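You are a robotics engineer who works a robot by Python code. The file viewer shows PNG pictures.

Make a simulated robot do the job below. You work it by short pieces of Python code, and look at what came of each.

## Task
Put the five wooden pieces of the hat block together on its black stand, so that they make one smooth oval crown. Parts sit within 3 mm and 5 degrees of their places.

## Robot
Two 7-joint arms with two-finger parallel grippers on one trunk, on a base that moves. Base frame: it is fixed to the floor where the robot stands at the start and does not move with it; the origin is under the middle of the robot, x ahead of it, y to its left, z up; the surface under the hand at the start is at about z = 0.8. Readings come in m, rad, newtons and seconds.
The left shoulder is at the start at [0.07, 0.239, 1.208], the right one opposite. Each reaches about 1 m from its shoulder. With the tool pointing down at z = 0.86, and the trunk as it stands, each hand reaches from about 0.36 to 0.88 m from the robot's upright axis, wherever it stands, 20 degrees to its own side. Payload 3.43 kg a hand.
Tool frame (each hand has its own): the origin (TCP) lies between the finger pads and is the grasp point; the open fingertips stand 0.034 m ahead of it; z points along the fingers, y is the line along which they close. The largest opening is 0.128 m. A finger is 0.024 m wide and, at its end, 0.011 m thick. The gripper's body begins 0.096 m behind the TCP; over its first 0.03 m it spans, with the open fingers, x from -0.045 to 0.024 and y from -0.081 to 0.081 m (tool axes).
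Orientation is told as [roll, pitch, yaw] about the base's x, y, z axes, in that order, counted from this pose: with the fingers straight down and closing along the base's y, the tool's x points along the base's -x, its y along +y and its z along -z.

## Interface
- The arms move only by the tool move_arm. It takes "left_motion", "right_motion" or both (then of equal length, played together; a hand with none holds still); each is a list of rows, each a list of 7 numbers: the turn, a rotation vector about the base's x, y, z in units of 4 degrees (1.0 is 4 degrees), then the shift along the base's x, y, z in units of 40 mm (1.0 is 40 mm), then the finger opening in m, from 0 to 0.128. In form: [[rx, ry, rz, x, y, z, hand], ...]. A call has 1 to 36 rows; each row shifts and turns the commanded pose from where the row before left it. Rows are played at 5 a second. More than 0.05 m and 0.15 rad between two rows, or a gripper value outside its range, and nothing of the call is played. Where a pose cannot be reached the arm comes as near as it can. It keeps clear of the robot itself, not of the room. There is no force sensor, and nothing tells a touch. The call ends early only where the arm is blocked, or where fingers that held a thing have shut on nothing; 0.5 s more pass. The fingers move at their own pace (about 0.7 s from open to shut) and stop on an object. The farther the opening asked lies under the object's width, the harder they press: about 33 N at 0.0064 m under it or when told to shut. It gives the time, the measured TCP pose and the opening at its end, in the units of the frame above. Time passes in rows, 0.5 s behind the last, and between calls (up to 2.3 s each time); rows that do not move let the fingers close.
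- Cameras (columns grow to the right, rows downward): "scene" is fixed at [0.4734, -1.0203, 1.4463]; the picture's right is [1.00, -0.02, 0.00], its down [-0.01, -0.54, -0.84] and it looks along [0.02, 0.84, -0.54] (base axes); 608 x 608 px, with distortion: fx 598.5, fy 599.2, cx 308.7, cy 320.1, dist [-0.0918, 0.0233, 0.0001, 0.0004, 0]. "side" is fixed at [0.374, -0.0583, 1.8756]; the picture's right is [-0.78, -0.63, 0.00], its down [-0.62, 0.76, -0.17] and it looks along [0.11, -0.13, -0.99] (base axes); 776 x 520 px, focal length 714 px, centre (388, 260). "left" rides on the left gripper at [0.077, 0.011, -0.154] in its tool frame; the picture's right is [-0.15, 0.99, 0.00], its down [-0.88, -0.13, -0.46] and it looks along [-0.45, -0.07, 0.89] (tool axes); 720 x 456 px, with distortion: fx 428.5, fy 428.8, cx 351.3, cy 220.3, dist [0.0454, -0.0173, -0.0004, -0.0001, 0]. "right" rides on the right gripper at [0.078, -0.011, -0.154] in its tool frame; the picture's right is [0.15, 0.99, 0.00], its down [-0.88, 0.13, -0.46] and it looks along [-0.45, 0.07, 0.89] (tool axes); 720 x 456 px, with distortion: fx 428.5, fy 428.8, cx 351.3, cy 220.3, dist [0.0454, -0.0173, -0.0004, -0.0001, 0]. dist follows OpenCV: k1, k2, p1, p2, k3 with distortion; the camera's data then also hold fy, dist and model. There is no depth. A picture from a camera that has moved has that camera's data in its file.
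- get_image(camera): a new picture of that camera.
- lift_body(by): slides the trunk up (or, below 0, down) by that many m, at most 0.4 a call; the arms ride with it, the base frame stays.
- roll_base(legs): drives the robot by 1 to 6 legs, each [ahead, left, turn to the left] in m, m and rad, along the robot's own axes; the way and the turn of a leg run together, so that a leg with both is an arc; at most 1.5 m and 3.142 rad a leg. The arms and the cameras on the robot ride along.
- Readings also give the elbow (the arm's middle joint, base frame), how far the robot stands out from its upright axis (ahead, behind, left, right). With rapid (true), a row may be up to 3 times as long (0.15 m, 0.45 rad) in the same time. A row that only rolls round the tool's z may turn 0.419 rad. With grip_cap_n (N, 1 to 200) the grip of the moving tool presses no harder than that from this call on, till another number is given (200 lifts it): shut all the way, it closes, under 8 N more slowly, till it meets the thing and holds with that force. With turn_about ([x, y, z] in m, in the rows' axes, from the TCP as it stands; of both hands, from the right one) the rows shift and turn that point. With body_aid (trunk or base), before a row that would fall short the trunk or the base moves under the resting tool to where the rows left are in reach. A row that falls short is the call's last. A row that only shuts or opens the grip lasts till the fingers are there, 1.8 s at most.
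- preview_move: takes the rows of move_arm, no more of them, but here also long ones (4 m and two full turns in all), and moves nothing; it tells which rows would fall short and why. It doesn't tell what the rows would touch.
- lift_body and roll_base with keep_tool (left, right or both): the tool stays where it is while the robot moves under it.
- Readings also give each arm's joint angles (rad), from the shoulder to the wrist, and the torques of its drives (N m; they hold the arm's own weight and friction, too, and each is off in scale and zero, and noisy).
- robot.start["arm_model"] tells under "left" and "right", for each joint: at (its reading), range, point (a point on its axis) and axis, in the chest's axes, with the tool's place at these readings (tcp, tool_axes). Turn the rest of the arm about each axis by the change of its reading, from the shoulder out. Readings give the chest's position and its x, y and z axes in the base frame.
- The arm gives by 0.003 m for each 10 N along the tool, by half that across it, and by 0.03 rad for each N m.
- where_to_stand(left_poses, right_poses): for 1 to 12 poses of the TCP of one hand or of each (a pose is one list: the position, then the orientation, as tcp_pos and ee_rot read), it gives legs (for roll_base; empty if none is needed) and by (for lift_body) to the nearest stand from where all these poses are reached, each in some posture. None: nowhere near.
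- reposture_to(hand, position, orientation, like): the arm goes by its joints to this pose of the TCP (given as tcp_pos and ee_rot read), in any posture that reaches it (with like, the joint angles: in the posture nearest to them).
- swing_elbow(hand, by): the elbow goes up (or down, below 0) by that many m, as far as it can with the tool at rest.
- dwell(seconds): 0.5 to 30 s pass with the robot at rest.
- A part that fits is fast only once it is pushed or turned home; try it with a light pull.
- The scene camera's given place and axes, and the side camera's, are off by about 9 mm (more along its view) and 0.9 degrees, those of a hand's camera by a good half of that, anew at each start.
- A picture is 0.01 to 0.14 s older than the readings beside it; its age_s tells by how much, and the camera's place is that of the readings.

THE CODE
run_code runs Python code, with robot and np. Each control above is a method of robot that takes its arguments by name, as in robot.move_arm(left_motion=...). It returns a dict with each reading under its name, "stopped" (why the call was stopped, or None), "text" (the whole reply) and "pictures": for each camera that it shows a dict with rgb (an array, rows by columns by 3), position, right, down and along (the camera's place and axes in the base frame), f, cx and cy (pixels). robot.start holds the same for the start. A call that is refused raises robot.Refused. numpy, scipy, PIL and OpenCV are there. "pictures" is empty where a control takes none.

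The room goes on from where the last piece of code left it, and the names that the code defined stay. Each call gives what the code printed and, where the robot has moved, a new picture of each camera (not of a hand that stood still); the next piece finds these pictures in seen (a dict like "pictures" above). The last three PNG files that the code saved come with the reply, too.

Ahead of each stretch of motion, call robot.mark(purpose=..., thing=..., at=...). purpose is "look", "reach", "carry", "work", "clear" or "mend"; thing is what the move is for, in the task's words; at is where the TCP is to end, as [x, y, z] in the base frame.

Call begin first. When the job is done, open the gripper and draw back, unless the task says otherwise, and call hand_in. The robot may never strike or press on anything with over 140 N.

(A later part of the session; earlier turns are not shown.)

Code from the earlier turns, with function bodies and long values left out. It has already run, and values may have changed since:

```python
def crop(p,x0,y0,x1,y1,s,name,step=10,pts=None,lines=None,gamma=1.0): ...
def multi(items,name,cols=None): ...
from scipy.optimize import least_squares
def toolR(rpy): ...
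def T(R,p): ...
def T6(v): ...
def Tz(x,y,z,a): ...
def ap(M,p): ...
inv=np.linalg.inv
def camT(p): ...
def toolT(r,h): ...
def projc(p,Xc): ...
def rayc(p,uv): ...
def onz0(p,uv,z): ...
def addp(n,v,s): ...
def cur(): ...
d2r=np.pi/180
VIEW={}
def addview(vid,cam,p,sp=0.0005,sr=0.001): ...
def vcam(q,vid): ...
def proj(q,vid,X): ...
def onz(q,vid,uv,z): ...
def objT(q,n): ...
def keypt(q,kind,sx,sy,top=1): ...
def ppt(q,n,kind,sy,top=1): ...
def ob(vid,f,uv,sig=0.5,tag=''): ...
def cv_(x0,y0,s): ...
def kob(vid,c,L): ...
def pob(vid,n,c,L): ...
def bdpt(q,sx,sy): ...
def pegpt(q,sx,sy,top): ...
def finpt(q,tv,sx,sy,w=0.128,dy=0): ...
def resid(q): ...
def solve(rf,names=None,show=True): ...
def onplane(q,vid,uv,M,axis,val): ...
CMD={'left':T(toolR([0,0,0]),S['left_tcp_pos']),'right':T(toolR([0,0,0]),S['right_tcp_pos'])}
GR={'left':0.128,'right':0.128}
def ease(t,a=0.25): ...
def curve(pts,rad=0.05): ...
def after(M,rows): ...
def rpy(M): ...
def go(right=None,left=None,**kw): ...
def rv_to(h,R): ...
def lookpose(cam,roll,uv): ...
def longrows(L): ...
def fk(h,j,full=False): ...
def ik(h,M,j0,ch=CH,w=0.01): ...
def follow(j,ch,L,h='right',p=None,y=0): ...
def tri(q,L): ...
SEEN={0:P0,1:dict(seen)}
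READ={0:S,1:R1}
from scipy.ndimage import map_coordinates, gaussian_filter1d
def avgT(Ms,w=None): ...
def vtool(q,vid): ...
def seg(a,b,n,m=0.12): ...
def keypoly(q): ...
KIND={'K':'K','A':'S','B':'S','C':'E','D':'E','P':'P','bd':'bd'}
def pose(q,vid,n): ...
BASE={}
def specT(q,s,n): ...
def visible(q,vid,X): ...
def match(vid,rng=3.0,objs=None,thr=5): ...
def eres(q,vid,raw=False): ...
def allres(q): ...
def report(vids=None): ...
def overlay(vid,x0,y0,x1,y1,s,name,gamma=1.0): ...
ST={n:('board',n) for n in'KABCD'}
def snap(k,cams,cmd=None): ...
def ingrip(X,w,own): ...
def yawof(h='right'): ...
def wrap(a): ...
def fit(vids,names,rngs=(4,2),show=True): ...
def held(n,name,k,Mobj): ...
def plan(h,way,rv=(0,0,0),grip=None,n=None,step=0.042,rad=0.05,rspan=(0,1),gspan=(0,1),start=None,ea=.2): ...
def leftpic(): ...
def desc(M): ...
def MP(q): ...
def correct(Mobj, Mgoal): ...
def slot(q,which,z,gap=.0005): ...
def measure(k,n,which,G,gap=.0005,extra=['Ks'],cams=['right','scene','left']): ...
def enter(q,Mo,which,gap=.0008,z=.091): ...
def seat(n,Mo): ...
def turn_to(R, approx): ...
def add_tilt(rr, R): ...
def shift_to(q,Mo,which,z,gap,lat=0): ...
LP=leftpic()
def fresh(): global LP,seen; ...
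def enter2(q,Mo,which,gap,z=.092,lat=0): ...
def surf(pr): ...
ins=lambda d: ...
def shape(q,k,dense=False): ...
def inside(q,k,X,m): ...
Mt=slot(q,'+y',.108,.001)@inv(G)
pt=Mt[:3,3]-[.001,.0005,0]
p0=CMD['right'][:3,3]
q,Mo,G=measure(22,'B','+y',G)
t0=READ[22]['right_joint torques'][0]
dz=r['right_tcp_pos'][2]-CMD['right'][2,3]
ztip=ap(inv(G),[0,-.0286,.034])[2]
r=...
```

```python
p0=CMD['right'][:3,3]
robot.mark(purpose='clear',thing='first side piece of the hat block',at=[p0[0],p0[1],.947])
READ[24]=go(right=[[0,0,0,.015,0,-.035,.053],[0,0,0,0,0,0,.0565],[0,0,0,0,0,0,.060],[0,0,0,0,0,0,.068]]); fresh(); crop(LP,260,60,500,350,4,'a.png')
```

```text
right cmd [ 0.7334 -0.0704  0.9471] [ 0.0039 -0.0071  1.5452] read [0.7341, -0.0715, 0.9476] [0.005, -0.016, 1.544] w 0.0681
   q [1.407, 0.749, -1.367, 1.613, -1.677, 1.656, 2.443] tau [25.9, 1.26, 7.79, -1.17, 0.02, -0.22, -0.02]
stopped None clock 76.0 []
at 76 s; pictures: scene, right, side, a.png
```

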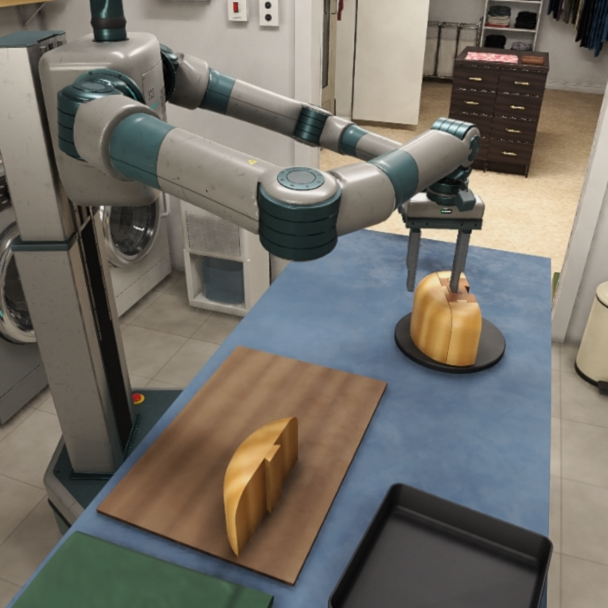

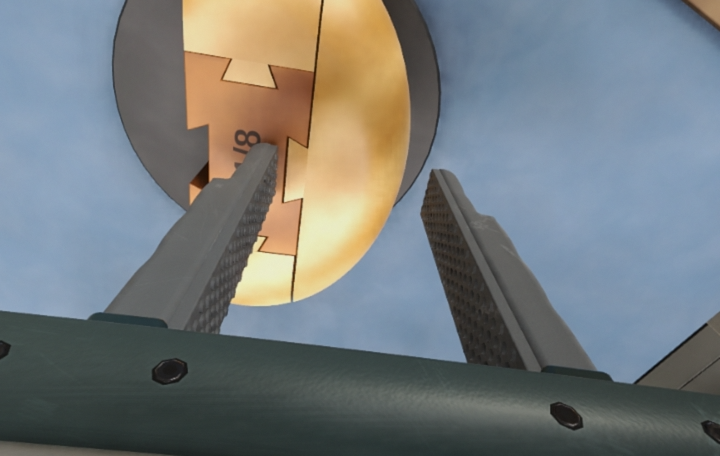

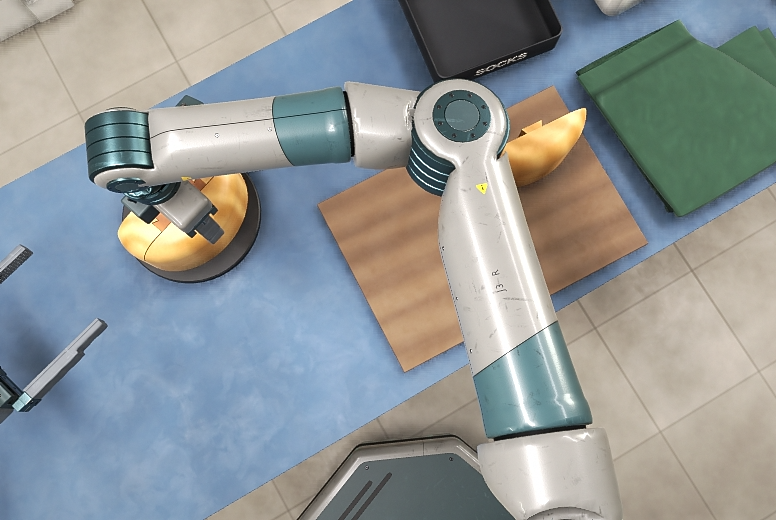

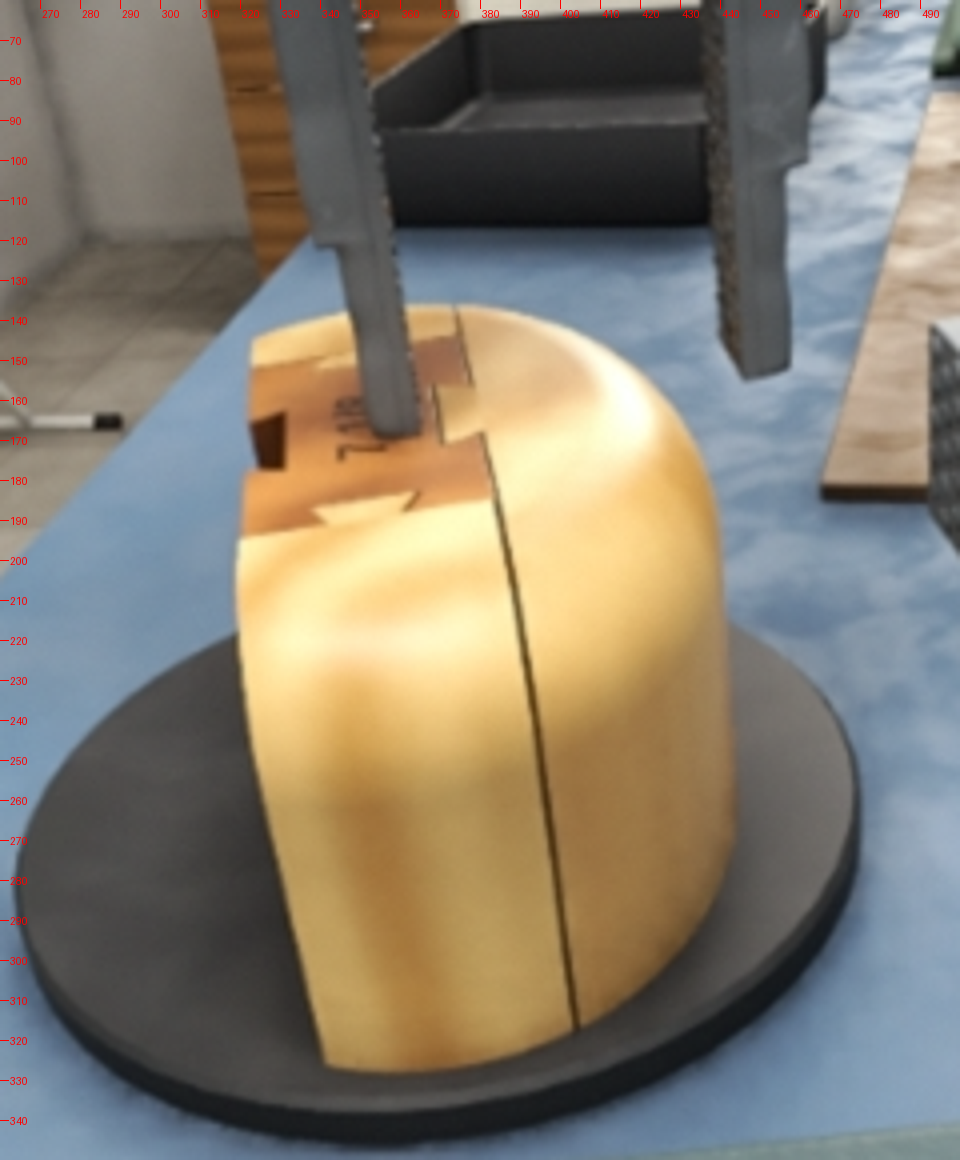

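```python
seat('B',slot(q,'+y',0,.0007))
p0=CMD['right'][:3,3]; g=ap(objT(q,'A'),[-.0203,0,0]); g[2]=.958; g[0]-=.001; Rg=toolR([0,0,q['A'][2]+np.pi/2])
rr=plan('right',[p0+[0,0,.04],g+[.02,.025,.027],g],rv_to('right',Rg),grip=.09,gspan=(.3,.8),ea=.27,rad=[.025,.04],rspan=(.2,.9))
pv=robot.preview_move(right_motion=rr.tolist()+[[0,0,0,0,0,-1.1,.09]])['text']; print(len(rr),pv)
if 'every row' in pv:
    robot.mark(purpose='reach',thing='second side piece of the hat block',at=[g[0],g[1],.914])
    READ[25]=go(right=rr); fresh(); SEEN[25]=dict(seen); SEEN[25]['left']=LP
    snap(25,['right','scene','side','left']); VIEW['si25']['skip']=('A',)
    fit(['r25','sc25','si25','l25'],['Ks','Cs','Ds','Bs','v_r25','v_l25'],(5,2))
    q=cur(); print('K',desc(inv(MP(q))@specT(q,ST['K'],'K')))
    for n,w in(('C','-x'),('D','+x'),('B','+y')): print(n,desc(inv(slot(q,w,0,0))@specT(q,ST[n],n)))
    M=vtool(q,'r25'); print('tool',M[:3,3],rpy(M),'in A',ap(inv(objT(q,'A')),M[:3,3]))
    crop(seen['side'],100,130,280,295,6,'a.png')
```

```text
18 every row is in reach
right cmd [ 0.4294 -0.4628  0.958 ] [0.    0.    1.146] read [0.4297, -0.4634, 0.9581] [-0.001, -0.005, 1.146] w 0.0892
   q [1.312, 1.799, -1.41, 1.887, -1.541, 1.459, 2.087] tau [4.61, 7.6, 8.04, -2.22, -0.07, 0.01, -0.05]
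stopped None clock 79.9 []
rms 0.5145576883573644
Ks [ 0.7819 -0.0712  1.5498] +- [0.0001 0.0006 0.0028]
Cs [ 0.781  -0.1166  1.5488] +- [0.0003 0.0003 0.0097]
Ds [ 0.7836 -0.0266 -1.5881] +- [0.0002 0.0002 0.0052]
Bs [ 0.7554 -0.0704 -0.0367] +- [0.0001 0.001  0.0167]
v_r25 [-0.0009  0.0002 -0.0004  0.     -0.0002  0.0001] +- [0.0001 0.0001 0.0002 0.0006 0.0008 0.0006]
v_l25 [ 0.001  -0.     -0.      0.0001  0.0011 -0.0002] +- [0.0003 0.0002 0.0002 0.0003 0.0005 0.0005]
rms 0.3649444827990931
r25 {'A': (61, 0.05), 'bd': (16, 0.1)}
sc25 {'K': (8, 0.01), 'A': (76, 0.07), 'B': (23, 0.07), 'C': (25, 0.06), 'D': (3, 0.28), 'P': (35, 0.3), 'bd': (67, 0.08)}
si25 {'K': (24, 0.05), 'B': (42, 0.08), 'C': (12, 0.05), 'D': (12, 0.08), 'P': (42, 0.68), 'bd': (97, 0.18)}
l25 {'K': (27, 0.07), 'A': (56, 0.09), 'B': (12, 0.11), 'C': (1, 0.26), 'D': (29, 0.08), 'P': (37, 0.2), 'bd': (65, 0.26)}
K [ 0.03 -0.37  0.  ] mm  rpy [0.   0.   0.17] deg
C [-0.55 -0.07  0.  ] mm  rpy [ 0.    0.   -0.05] deg
D [0.24 0.72 0.  ] mm  rpy [0.   0.   0.21] deg
B [-0.65  0.29  0.  ] mm  rpy [ 0.   0.  -0.9] deg
tool [ 0.4307 -0.4626  0.9582] [-0.0008 -0.0048  1.1459] in A [-0.02    0.0003  0.1505]
at 80 s; pictures: scene, right, side, a.png
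```

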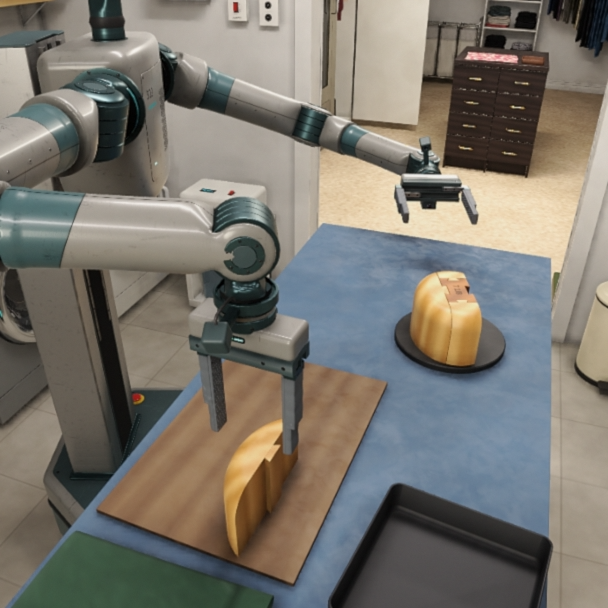

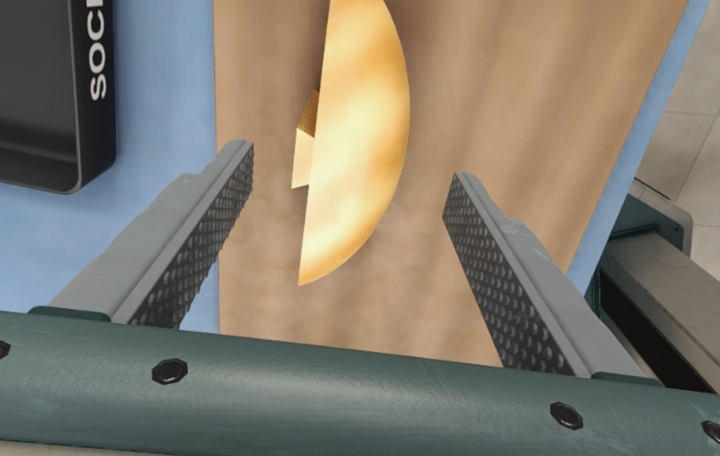

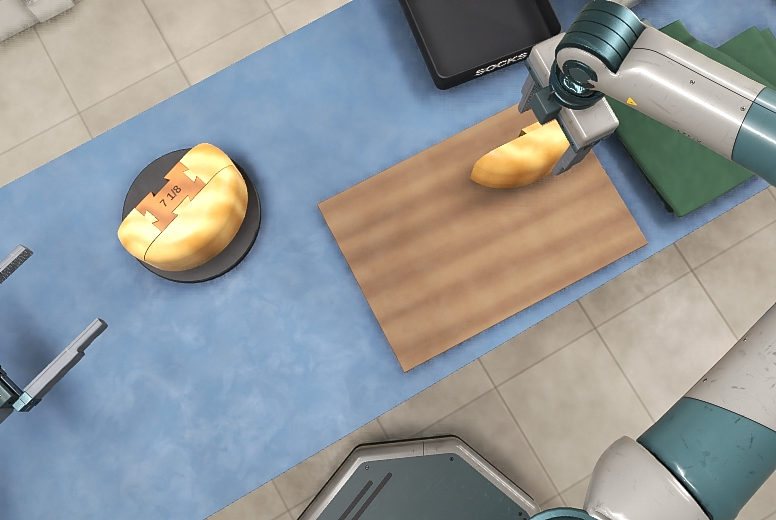

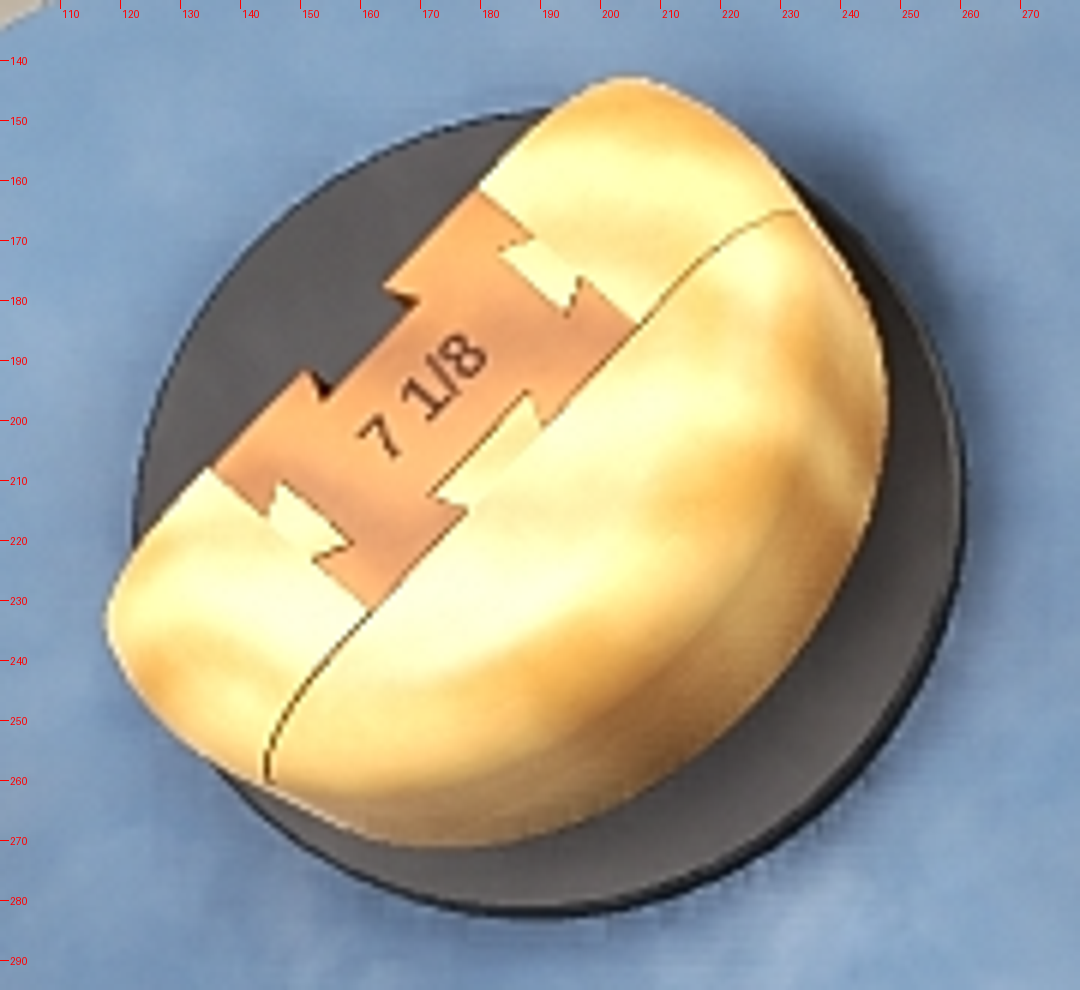

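```python
g=CMD['right'][:3,3].copy(); g[2]=.9135; g[:2]+=[-.0005,-.0005]
rr=np.vstack([plan('right',[g],grip=.074,n=5,gspan=(.4,1)),[0,0,0,0,0,0,.067],[0,0,0,0,0,0,.061],[0,0,0,0,0,0,.044]])
READ[26]=go(right=rr)
fresh(); SEEN[26]=dict(seen); SEEN[26]['left']=LP; held('A','Ah',26,objT(q,'A')); snap(26,['right','scene','left'])
fit(['r26','sc26','l26'],['Ah','v_r26','v_l26'],(7,3,2))
q=cur(); G=BASE['Ah']@T6(q['Ah']); print(G); print('moved',desc(inv(objT(q,'A'))@pose(q,'r26','A')))
overlay('l26',300,120,420,340,6,'a.png')
```

```text
right cmd [ 0.4289 -0.4633  0.9135] [0.    0.    1.146] read [0.4299, -0.4626, 0.9136] [0.006, -0.006, 1.146] w 0.0568
   q [1.257, 1.778, -1.484, 1.868, -1.566, 1.339, 2.086] tau [5.06, 8.19, 8.2, -2.01, -0.15, 0.08, 0.08]
stopped None clock 82.1 []
rms 0.579571715248052
rms 0.34462195162840886
Ah [-0.0011 -0.0011  0.0002 -0.007  -0.0052  0.0007] +- [0.0002 0.0004 0.0003 0.0038 0.0018 0.0007]
v_r26 [-0.     -0.0008  0.0007  0.0004  0.0001 -0.0004] +- [0.0003 0.0001 0.0002 0.0007 0.0008 0.0007]
v_l26 [ 0.0009 -0.0001 -0.      0.0001  0.0009 -0.0003] +- [0.0002 0.0001 0.0002 0.0004 0.0005 0.0005]
rms 0.3392983299686035
r26 {'A': (53, 0.06), 'bd': (17, 0.09)}
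sc26 {'K': (8, 0.02), 'A': (67, 0.13), 'B': (23, 0.09), 'C': (25, 0.05), 'D': (3, 0.29), 'P': (35, 0.3), 'bd': (59, 0.08)}
l26 {'K': (27, 0.06), 'A': (58, 0.1), 'B': (12, 0.12), 'C': (1, 0.26), 'D': (29, 0.05), 'P': (37, 0.17), 'bd': (66, 0.26)}
[[-0.0007 -1.     -0.007   0.    ]
 [-1.      0.0007  0.0052 -0.0204]
 [-0.0052  0.007  -1.      0.1057]
 [ 0.      0.      0.      1.    ]]
moved [ 0.1  -0.04  0.17] mm  rpy [-0.02  0.06  0.02] deg
at 82 s; pictures: scene, right, side, a.png
```

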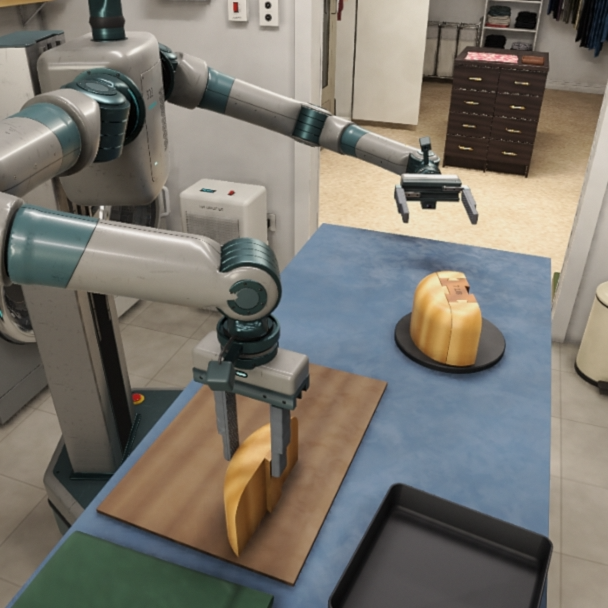

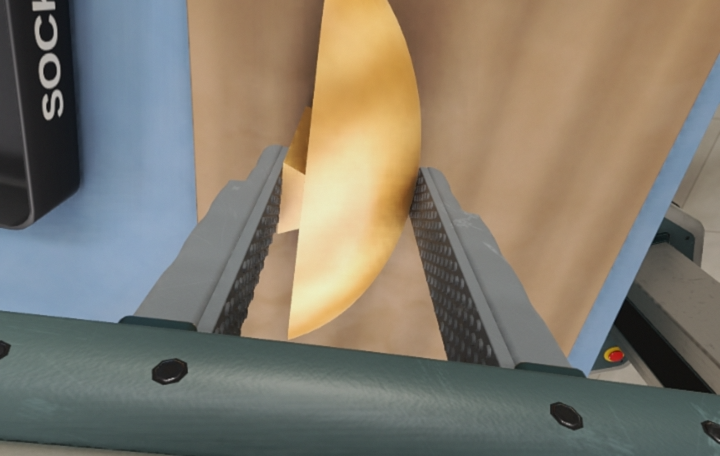

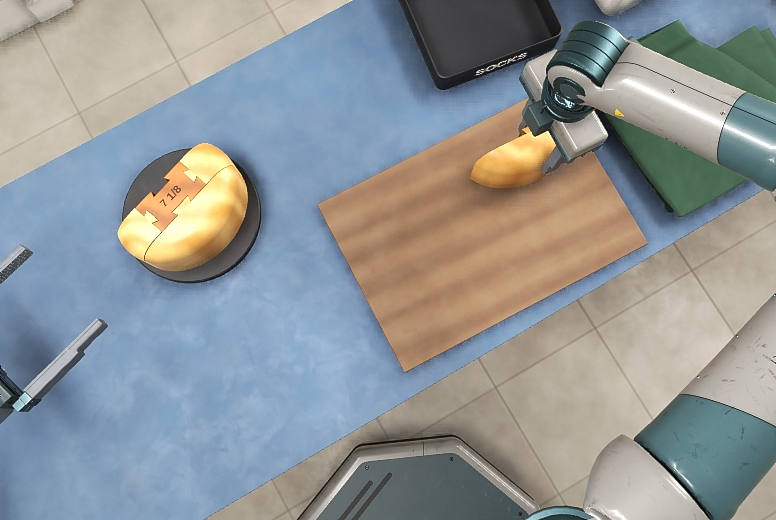

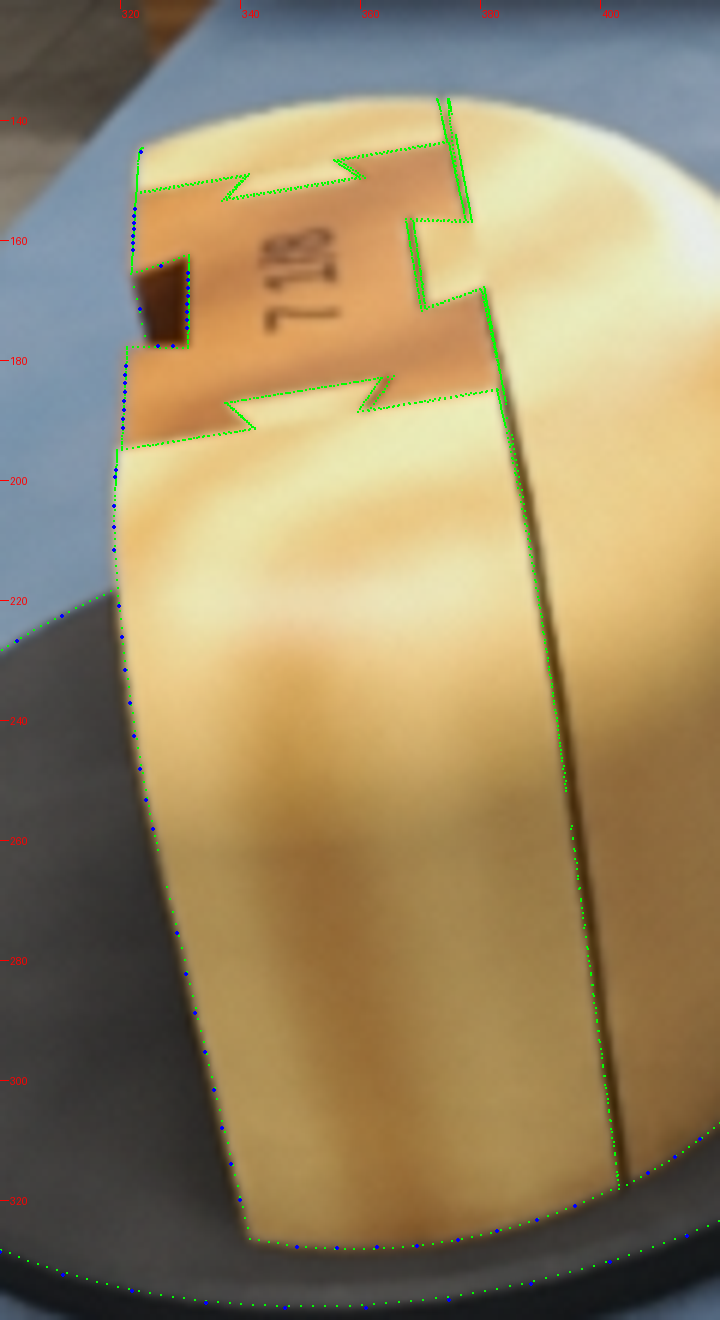

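```python
Mt=slot(q,'-y',.108,.0012)@inv(G); pt=Mt[:3,3]-[.001,.0005,0]; p0=CMD['right'][:3,3]; print(pt,rpy(Mt))
rr=add_tilt(plan('right',[p0+[0,0,.10],[pt[0]-.2,pt[1]-.17,pt[2]+.024],pt+[0,0,.024],pt],turn_to(Mt[:3,:3],3.54),rad=[.06,.08,.022],rspan=(.1,.9),step=.033,ea=.25),Mt[:3,:3])
rr=np.vstack([rr,[0,0,0,0,0,0,GR['right']]])
pv=robot.preview_move(right_motion=rr[:-1].tolist()+[[0,0,0,0,0,-2,.05]])['text']; print(len(rr),pv)
if 'every row' in pv:
    robot.mark(purpose='carry',thing='second side piece of the hat block',at=(pt-[0,0,.079]).tolist())
    READ[27]=go(right=rr); fresh()
    q,Mo,G=measure(27,'A','-y',G,extra=['Ks','Ds'])
    print('D',desc(inv(slot(q,'+x',0,0))@specT(q,ST['D'],'D')))
    overlay('r27',200,0,400,250,5,'a.png'); overlay('l27',220,10,420,340,4,'b.png')
```

```text
[ 0.8279 -0.072   1.0275] [ 0.0052 -0.007  -1.5926]
35 every row is in reach
right cmd [ 0.8279 -0.072   1.0275] [ 0.0052 -0.007  -1.5926] read [0.8294, -0.0729, 1.0279] [0.001, -0.011, -1.591] w 0.0568
   q [1.564, 0.557, -1.377, 1.175, -1.663, 1.744, -0.942] tau [33.08, 1.23, 8.3, -0.85, 0.01, 0.04, 0.01]
stopped None clock 89.5 []
rms 0.5890821151763994
rms 0.34299156418793614
rms 0.34067728339758474
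r27 {'K': (1, 0.01), 'A': (54, 0.07), 'P': (7, 0.62), 'bd': (25, 0.05)}
sc27 {'K': (5, 0.03), 'A': (71, 0.09), 'B': (24, 0.07), 'C': (25, 0.07), 'D': (1, 0.09), 'P': (36, 0.3), 'bd': (101, 0.09)}
l27 {'K': (19, 0.05), 'A': (75, 0.12), 'B': (14, 0.08), 'D': (29, 0.09), 'P': (36, 0.17), 'bd': (64, 0.21)}
slip [ 0.0002 -0.0004 -0.0002 -0.0035 -0.0038  0.    ]
key [-0.66 -0.16  0.  ] mm  rpy [ 0.    0.   -0.23] deg
in slot [ -1.74   0.72 108.29] mm  rpy [-0.02 -0.39  0.52] deg
tool [ 0.8297 -0.0731  1.0279] [ 0.0021 -0.0102 -1.5904]
D [-0.45  0.17  0.  ] mm  rpy [0.   0.   0.16] deg
at 89 s; pictures: scene, right, side, a.png, b.png
```

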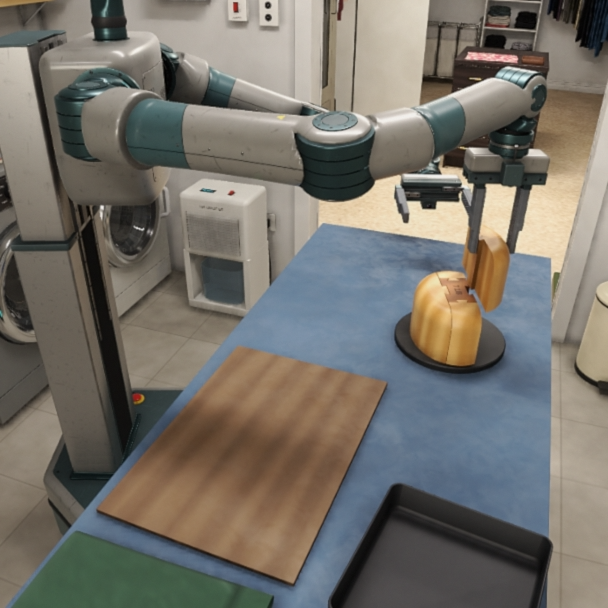

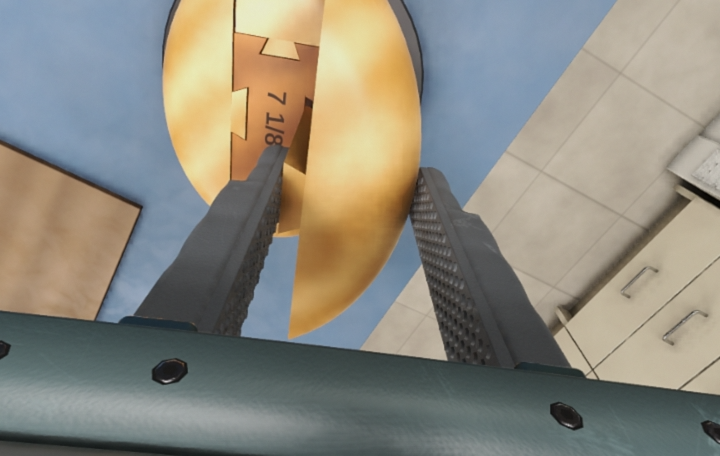

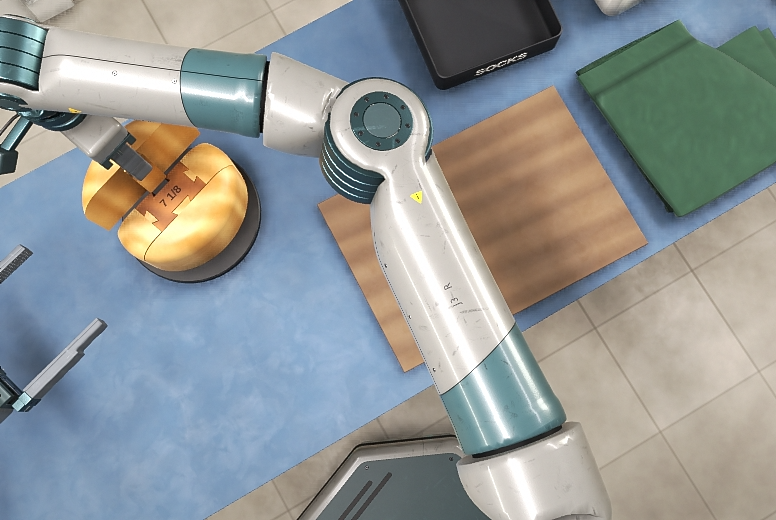

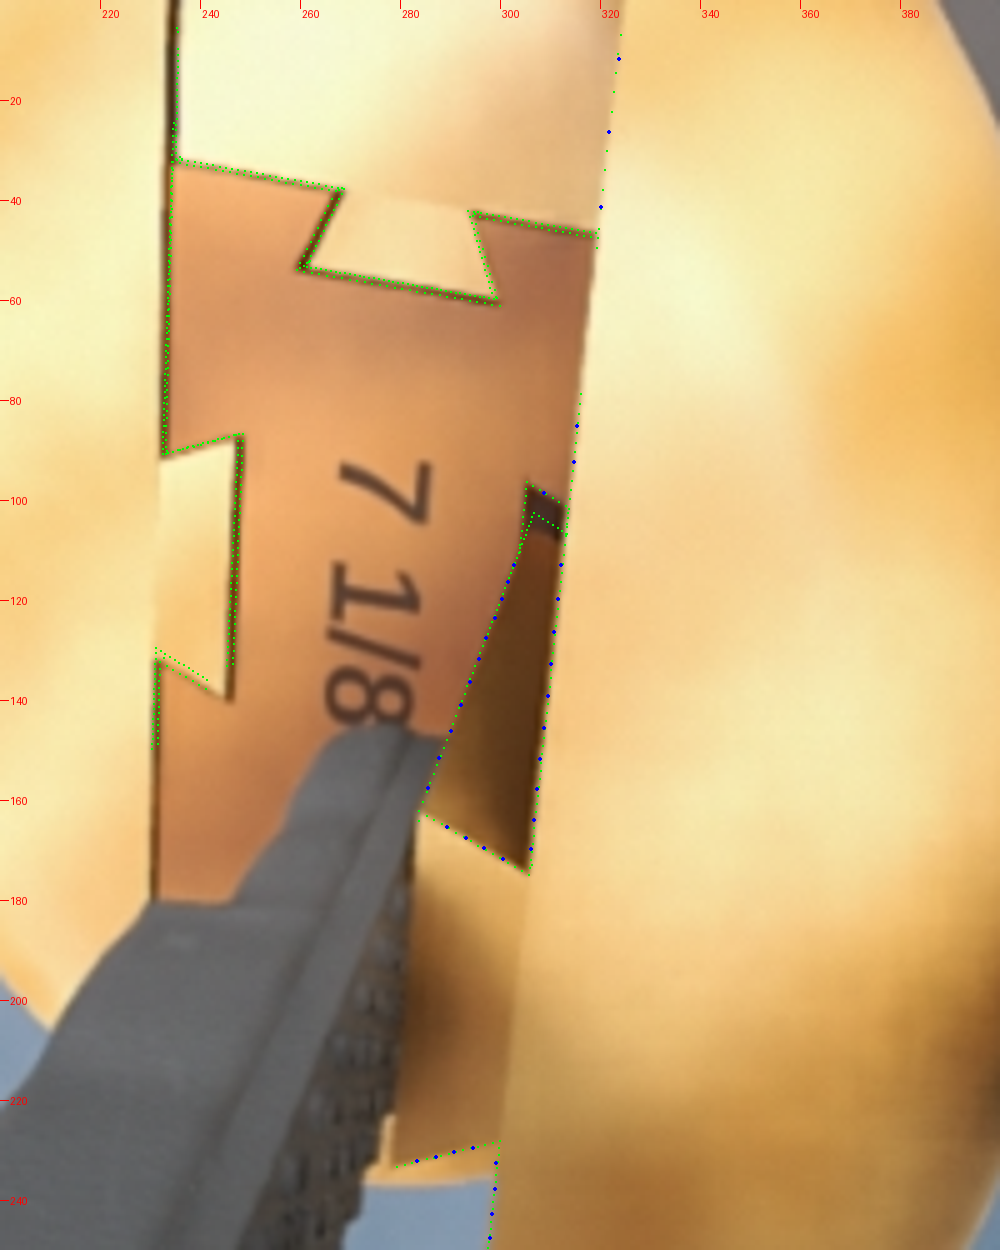

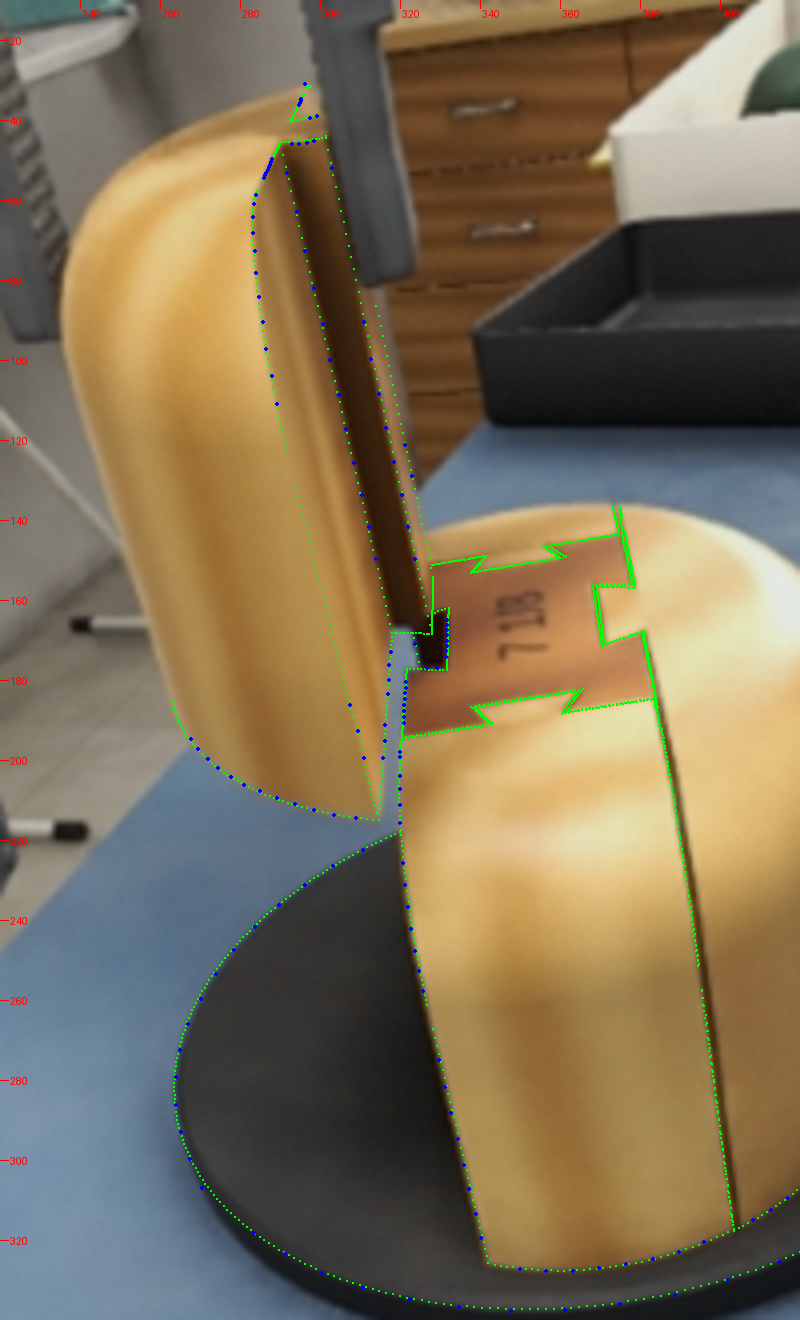

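```python
from scipy.special import erf
def seams(vid):
    q=cur(); v=VIEW[vid]; img=(v['p']['rgb'][...,0]/255.)**2.2
    E,ids=shape(q,'K'); M=pose(q,vid,'K'); X=ap(M,E[:,:3]); ok,uv=visible(q,vid,X); ok&=(ids%3==0)
    t=proj(q,vid,X+1e-3*E[:,3:]@M[:3,:3].T)-uv; t/=np.linalg.norm(t,axis=1)[:,None]; nr=np.c_[-t[:,1],t[:,0]]
    out=proj(q,vid,X+1e-3*np.c_[E[:,4],-E[:,3],0*E[:,3]]@M[:3,:3].T)-uv; nr*=np.sign((out*nr).sum(1))[:,None]
    Xo=X+.003*np.c_[E[:,4],-E[:,3],0*E[:,3]-1]@M[:3,:3].T
    nb=np.zeros(len(X),bool)
    for n in'ABCD':
        if v['st'][n][0]=='stand': nb|=inside(q,KIND[n],ap(inv(pose(q,vid,n)),Xo),0)
    s=np.arange(-5,5.01,.25); rec=[]; W={}
    for i in np.where(ok&nb)[0]:
        Gd=uv[i]+s[:,None,None]*nr[i]+np.array([-1,0,1])[None,:,None]*t[i]-.5
        pr=map_coordinates(img,[Gd[...,1],Gd[...,0]],order=1).mean(1); Lv,Rv_=pr[:5].mean(),pr[-5:].mean()
        st=lambda x,sg:.5*(1+erf(x/sg/1.414))
        o=least_squares(lambda p:p[2]*st(p[0]-s,.8)+p[3]*st(s-p[0]-p[1],.8)-pr,[0,.8,Lv,Rv_],bounds=([-3,0,0,0],[3,4,2,2]))
        if o.x[1]>.25 and np.std(o.fun)<.05*Lv:
            rec.append([i,*(uv[i]+o.x[0]*nr[i]),*nr[i],0,.35]); W.setdefault(int(ids[i]//3),[]).append(o.x[1]/np.abs(out[i]@nr[i]))
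    if rec:
        old=v['m'].get('K',np.zeros((0,7))); v['m']['K']=np.vstack([old,rec])
    return {k:round(float(np.median(w)),2) for k,w in W.items()}
match0=match
def match(vid,rng=3.0,objs=None,thr=5):
    r=match0(vid,rng,objs,thr)
    if VIEW[vid]['cam']=='right' and VIEW[vid]['st']['K'][0]=='stand': VIEW[vid]['seam']=seams(vid); VIEW[vid]['m'].pop('P',None)
    return r
fit(['r27','sc27','l27','si25','l25'],['Ah27','v_r27','v_l27','v_l25','Ks','Ds','Cs'],(3,2),show=['Ks'])
q=cur(); Mo=pose(q,'r27','A'); G=BASE['Ah27']@T6(q['Ah27']); print(VIEW['r27']['seam'])
print('in slot',desc(inv(slot(q,'-y',0,0))@Mo))
for n,w in(('C','-x'),('D','+x')): print(n,desc(inv(slot(q,w,0,0))@specT(q,ST[n],n)))
def faces(q,Mo):
    K=specT(q,ST['K'],'K'); w=q['tE'][3]
    X=np.vstack([ap(specT(q,ST['D'],'D'),[[-.047,w,.1],[0,w,.1]]),ap(K,[[.045,-q['key'][1],.1],[-.045,-q['key'][1],.1]]),ap(specT(q,ST['C'],'C'),[[0,-w,.1],[-.047,-w,.1]])])
    print('gaps D..C',np.round(ap(inv(Mo),X)[:,0]*1000,2))
faces(q,Mo)
overlay('r27',220,10,340,180,7,'a.png')
```

```text
rms 0.371855620906072
Ah27 [ 0.0001 -0.0005 -0.0001 -0.0047 -0.0033 -0.0001] +- [0.0001 0.0003 0.0004 0.0028 0.0011 0.0007]
v_r27 [ 0.0005 -0.0002 -0.0001  0.0005  0.     -0.    ] +- [0.0002 0.0001 0.0003 0.0006 0.0007 0.0005]
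v_l27 [ 0.0005  0.0003 -0.0002  0.0004  0.0004 -0.0001] +- [0.0002 0.0001 0.0002 0.0004 0.0005 0.0005]
v_l25 [ 0.0011  0.     -0.0001  0.0002  0.001  -0.0001] +- [0.0002 0.0001 0.0002 0.0003 0.0005 0.0005]
Ks [ 0.7819 -0.0719  1.5485] +- [0.0001 0.0002 0.0019]
Ds [ 0.7835 -0.0267 -1.59  ] +- [0.0002 0.0001 0.004 ]
Cs [ 0.781  -0.1166  1.5477] +- [0.0003 0.0003 0.0096]
rms 0.367503506093088
r27 {'K': (49, 0.12), 'A': (54, 0.07), 'bd': (25, 0.05)}
sc27 {'K': (1, 0.17), 'A': (68, 0.11), 'B': (24, 0.07), 'C': (25, 0.08), 'D': (1, 0.14), 'P': (36, 0.3), 'bd': (101, 0.09)}
l27 {'K': (19, 0.13), 'A': (75, 0.12), 'B': (14, 0.12), 'D': (29, 0.09), 'P': (36, 0.18), 'bd': (64, 0.19)}
si25 {'K': (24, 0.04), 'B': (43, 0.1), 'C': (13, 0.06), 'D': (13, 0.12), 'P': (42, 0.68), 'bd': (97, 0.18)}
l25 {'K': (27, 0.1), 'A': (56, 0.1), 'B': (12, 0.13), 'C': (1, 0.21), 'D': (30, 0.08), 'P': (37, 0.15), 'bd': (64, 0.24)}
{0: 1.05, 1: 0.39, 2: 0.99, 3: 0.3, 4: 1.15, 5: 0.33, 6: 1.12, 17: 0.48, 18: 0.29, 19: 0.7}
in slot [ -1.59   0.66 108.34] mm  rpy [-0.08 -0.37  0.19] deg
C [ 0.17 -0.12  0.  ] mm  rpy [ 0.    0.   -0.05] deg
D [-0.38  0.57  0.  ] mm  rpy [0.   0.   0.18] deg
gaps D..C [0.95 0.96 1.39 1.69 1.71 1.9 ]
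at 89 s; pictures: a.png
```

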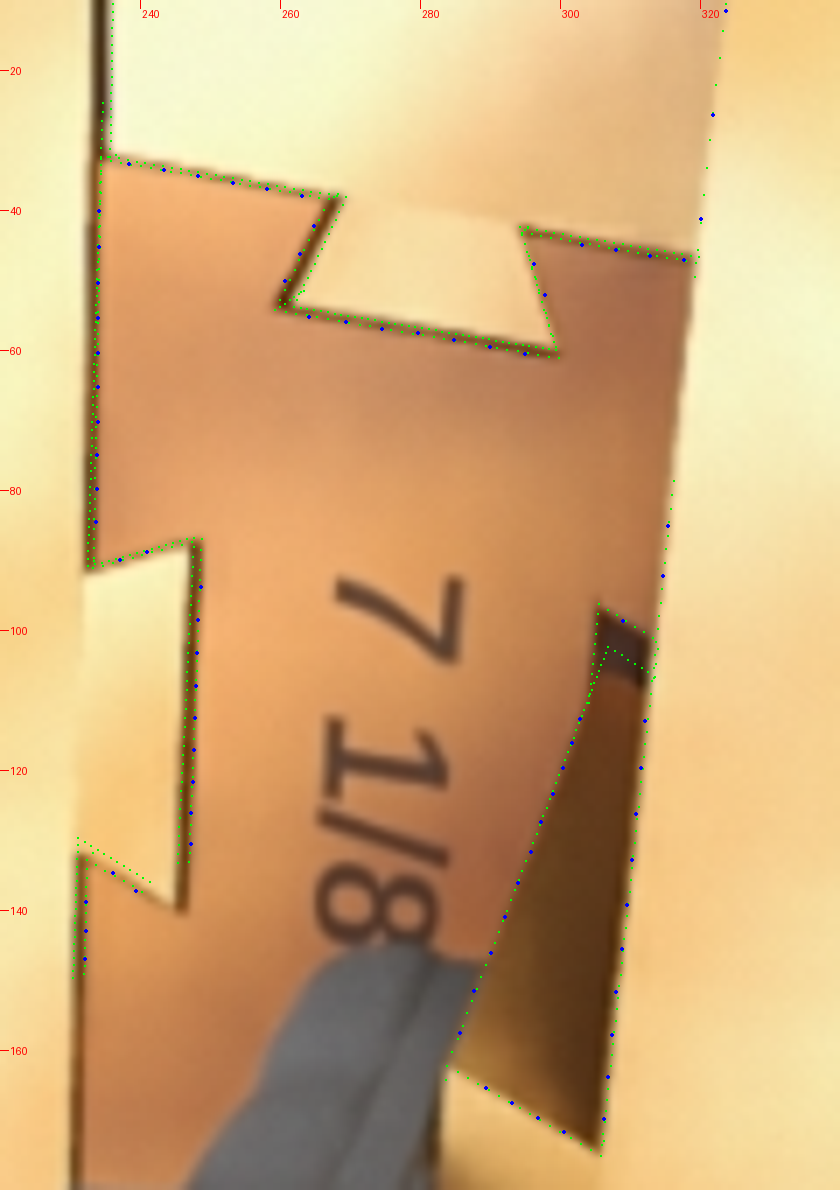

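```python
READ[28]=go(right=plan('right',[shift_to(q,Mo,'-y',.1028,.0011)],(0,0,-.3*d2r),n=3)); fresh()
q,Mo,G=measure(28,'A','-y',G,extra=['Ks','Ds']); faces(q,Mo)
overlay('r28',230,20,350,180,7,'a.png'); crop(LP,285,125,365,235,10,'b.png')
```

```text
right cmd [ 0.8274 -0.0713  1.0219] [ 0.0052 -0.007  -1.5978] read [0.8279, -0.0714, 1.0219] [0.0, -0.01, -1.599] w 0.0568
   q [1.555, 0.557, -1.379, 1.176, -1.665, 1.737, -0.932] tau [33.07, 1.0, 8.47, -0.89, -0.02, 0.05, 0.01]
stopped None clock 90.4 []
rms 0.5515861775290598
rms 0.3708296352329115
rms 0.36551598594646517
r28 {'A': (62, 0.1), 'B': (1, 0.22), 'bd': (22, 0.07), 'K': (44, 0.07)}
sc28 {'A': (64, 0.12), 'B': (24, 0.1), 'C': (21, 0.05), 'P': (36, 0.31), 'bd': (100, 0.1)}
l28 {'A': (68, 0.12), 'B': (12, 0.1), 'D': (24, 0.08), 'P': (35, 0.13), 'bd': (66, 0.22)}
slip [-0.     -0.0002  0.0006  0.0013  0.0001  0.0001]
key [-0.99 -0.34  0.  ] mm  rpy [ 0.    0.   -0.07] deg
in slot [ -1.    -0.42 102.72] mm  rpy [-0.02 -0.44 -0.1 ] deg
tool [ 0.8291 -0.0727  1.0216] [ 0.0007 -0.0101 -1.5984]
gaps D..C [1.19 1.15 1.06 0.9  0.77 0.59]
at 90 s; pictures: scene, right, side, a.png, b.png
```

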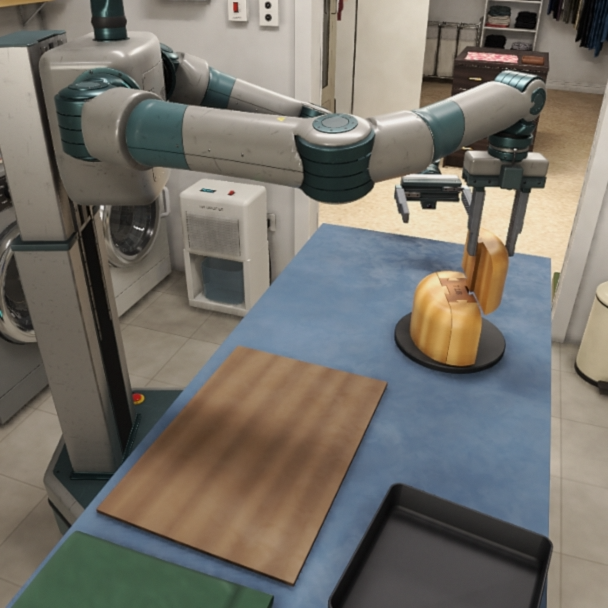

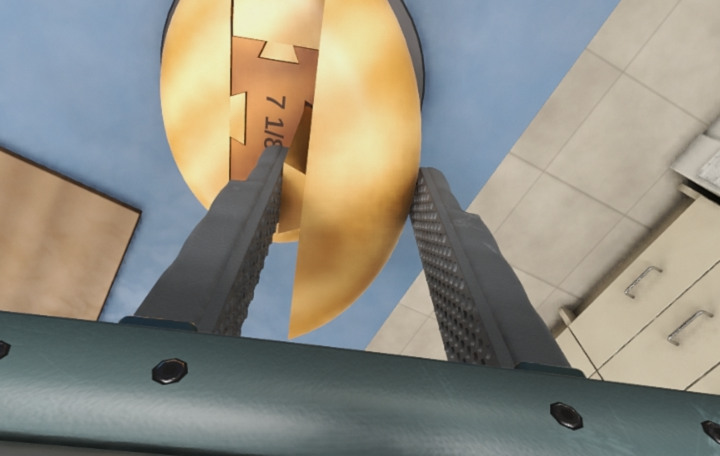

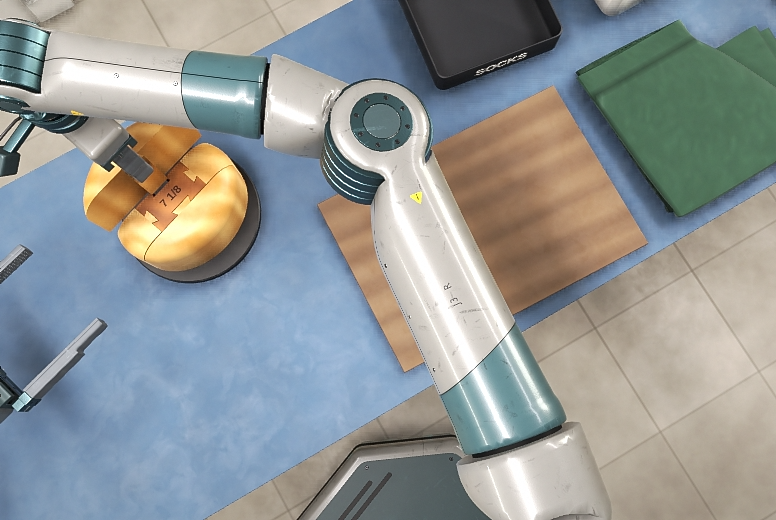

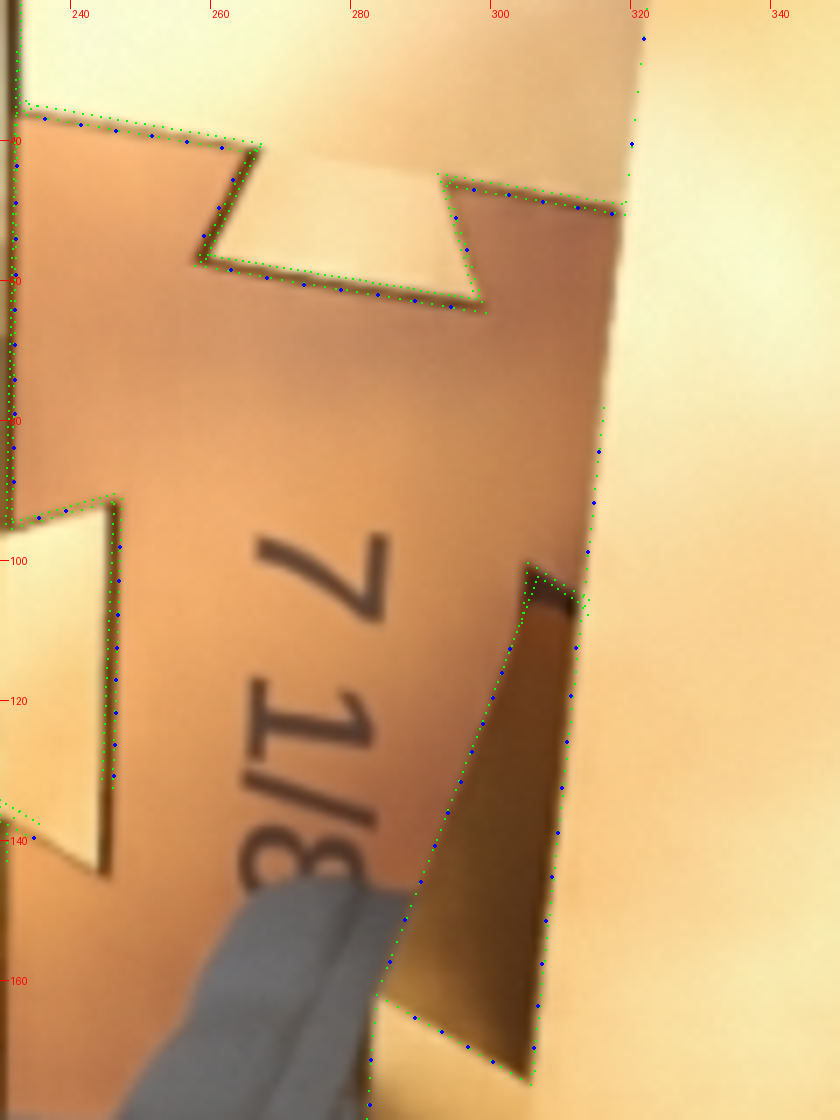

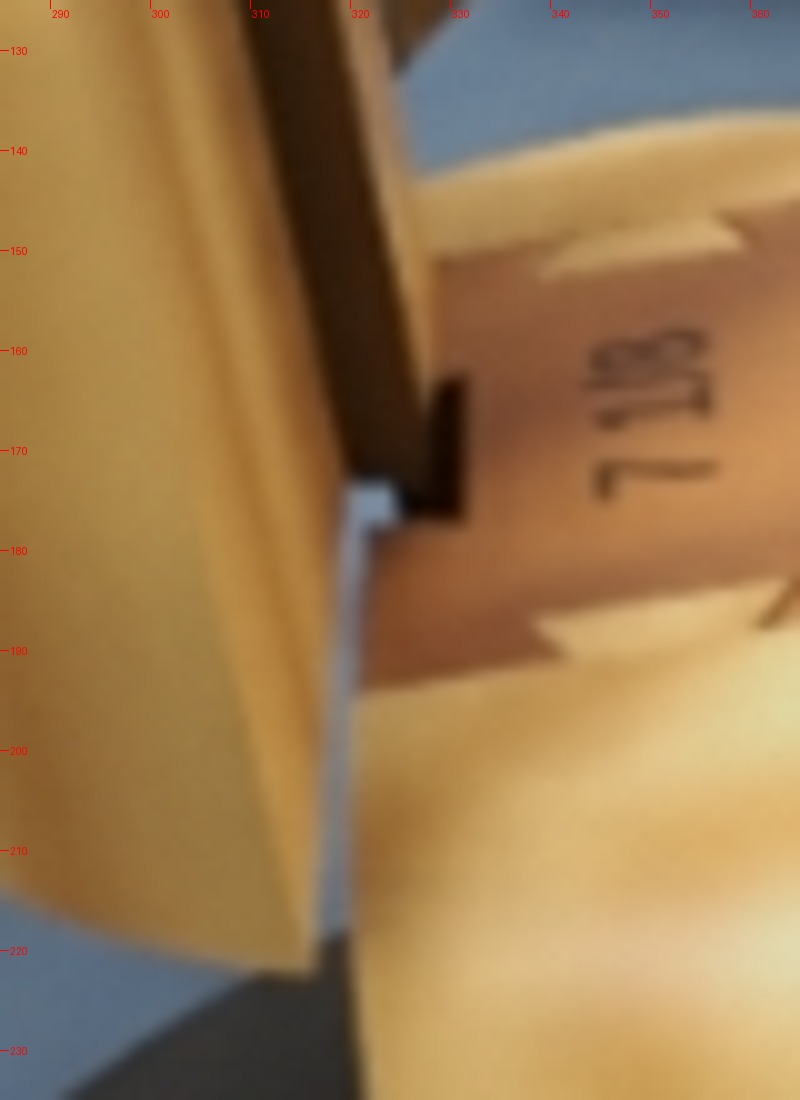

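```python
t0=READ[28]['right_joint torques'][0]
r=enter2(q,Mo,'-y',.00105,z=.094,lat=-.0002); dz=r['right_tcp_pos'][2]-CMD['right'][2,3]; print(dz)
ztip=ap(inv(G),[0,-.0286,.034])[2]; print('tip on piece',ztip)
if dz<.003 and r['right_joint torques'][0]>t0-2.5:
    p=CMD['right'][:3,3]+[-.0008,0,0]; p[2]=.948
    r=go(right=plan('right',[p],n=10))
READ[29]=r; fresh(); crop(LP,230,60,490,350,4,'a.png')
```

```text
right cmd [ 0.8274 -0.0716  1.0132] [ 0.0052 -0.007  -1.5978] read [0.8291, -0.0703, 1.0129] [0.006, -0.011, -1.597] w 0.0568
   q [1.543, 0.56, -1.382, 1.19, -1.674, 1.721, -0.927] tau [33.1, 0.75, 8.58, -1.25, -0.08, 0.03, -0.03]
stopped None clock 92.0 []
-0.0002986444932162602
tip on piece 0.07104998577570026
right cmd [ 0.8266 -0.0716  0.948 ] [ 0.0052 -0.007  -1.5978] read [0.8284, -0.0711, 0.9487] [0.006, -0.011, -1.597] w 0.0568
   q [1.457, 0.565, -1.403, 1.196, -1.714, 1.632, -0.925] tau [32.73, 1.32, 8.49, -0.32, 0.06, -0.25, 0.07]
stopped None clock 94.3 []
at 94 s; pictures: scene, right, side, a.png
```

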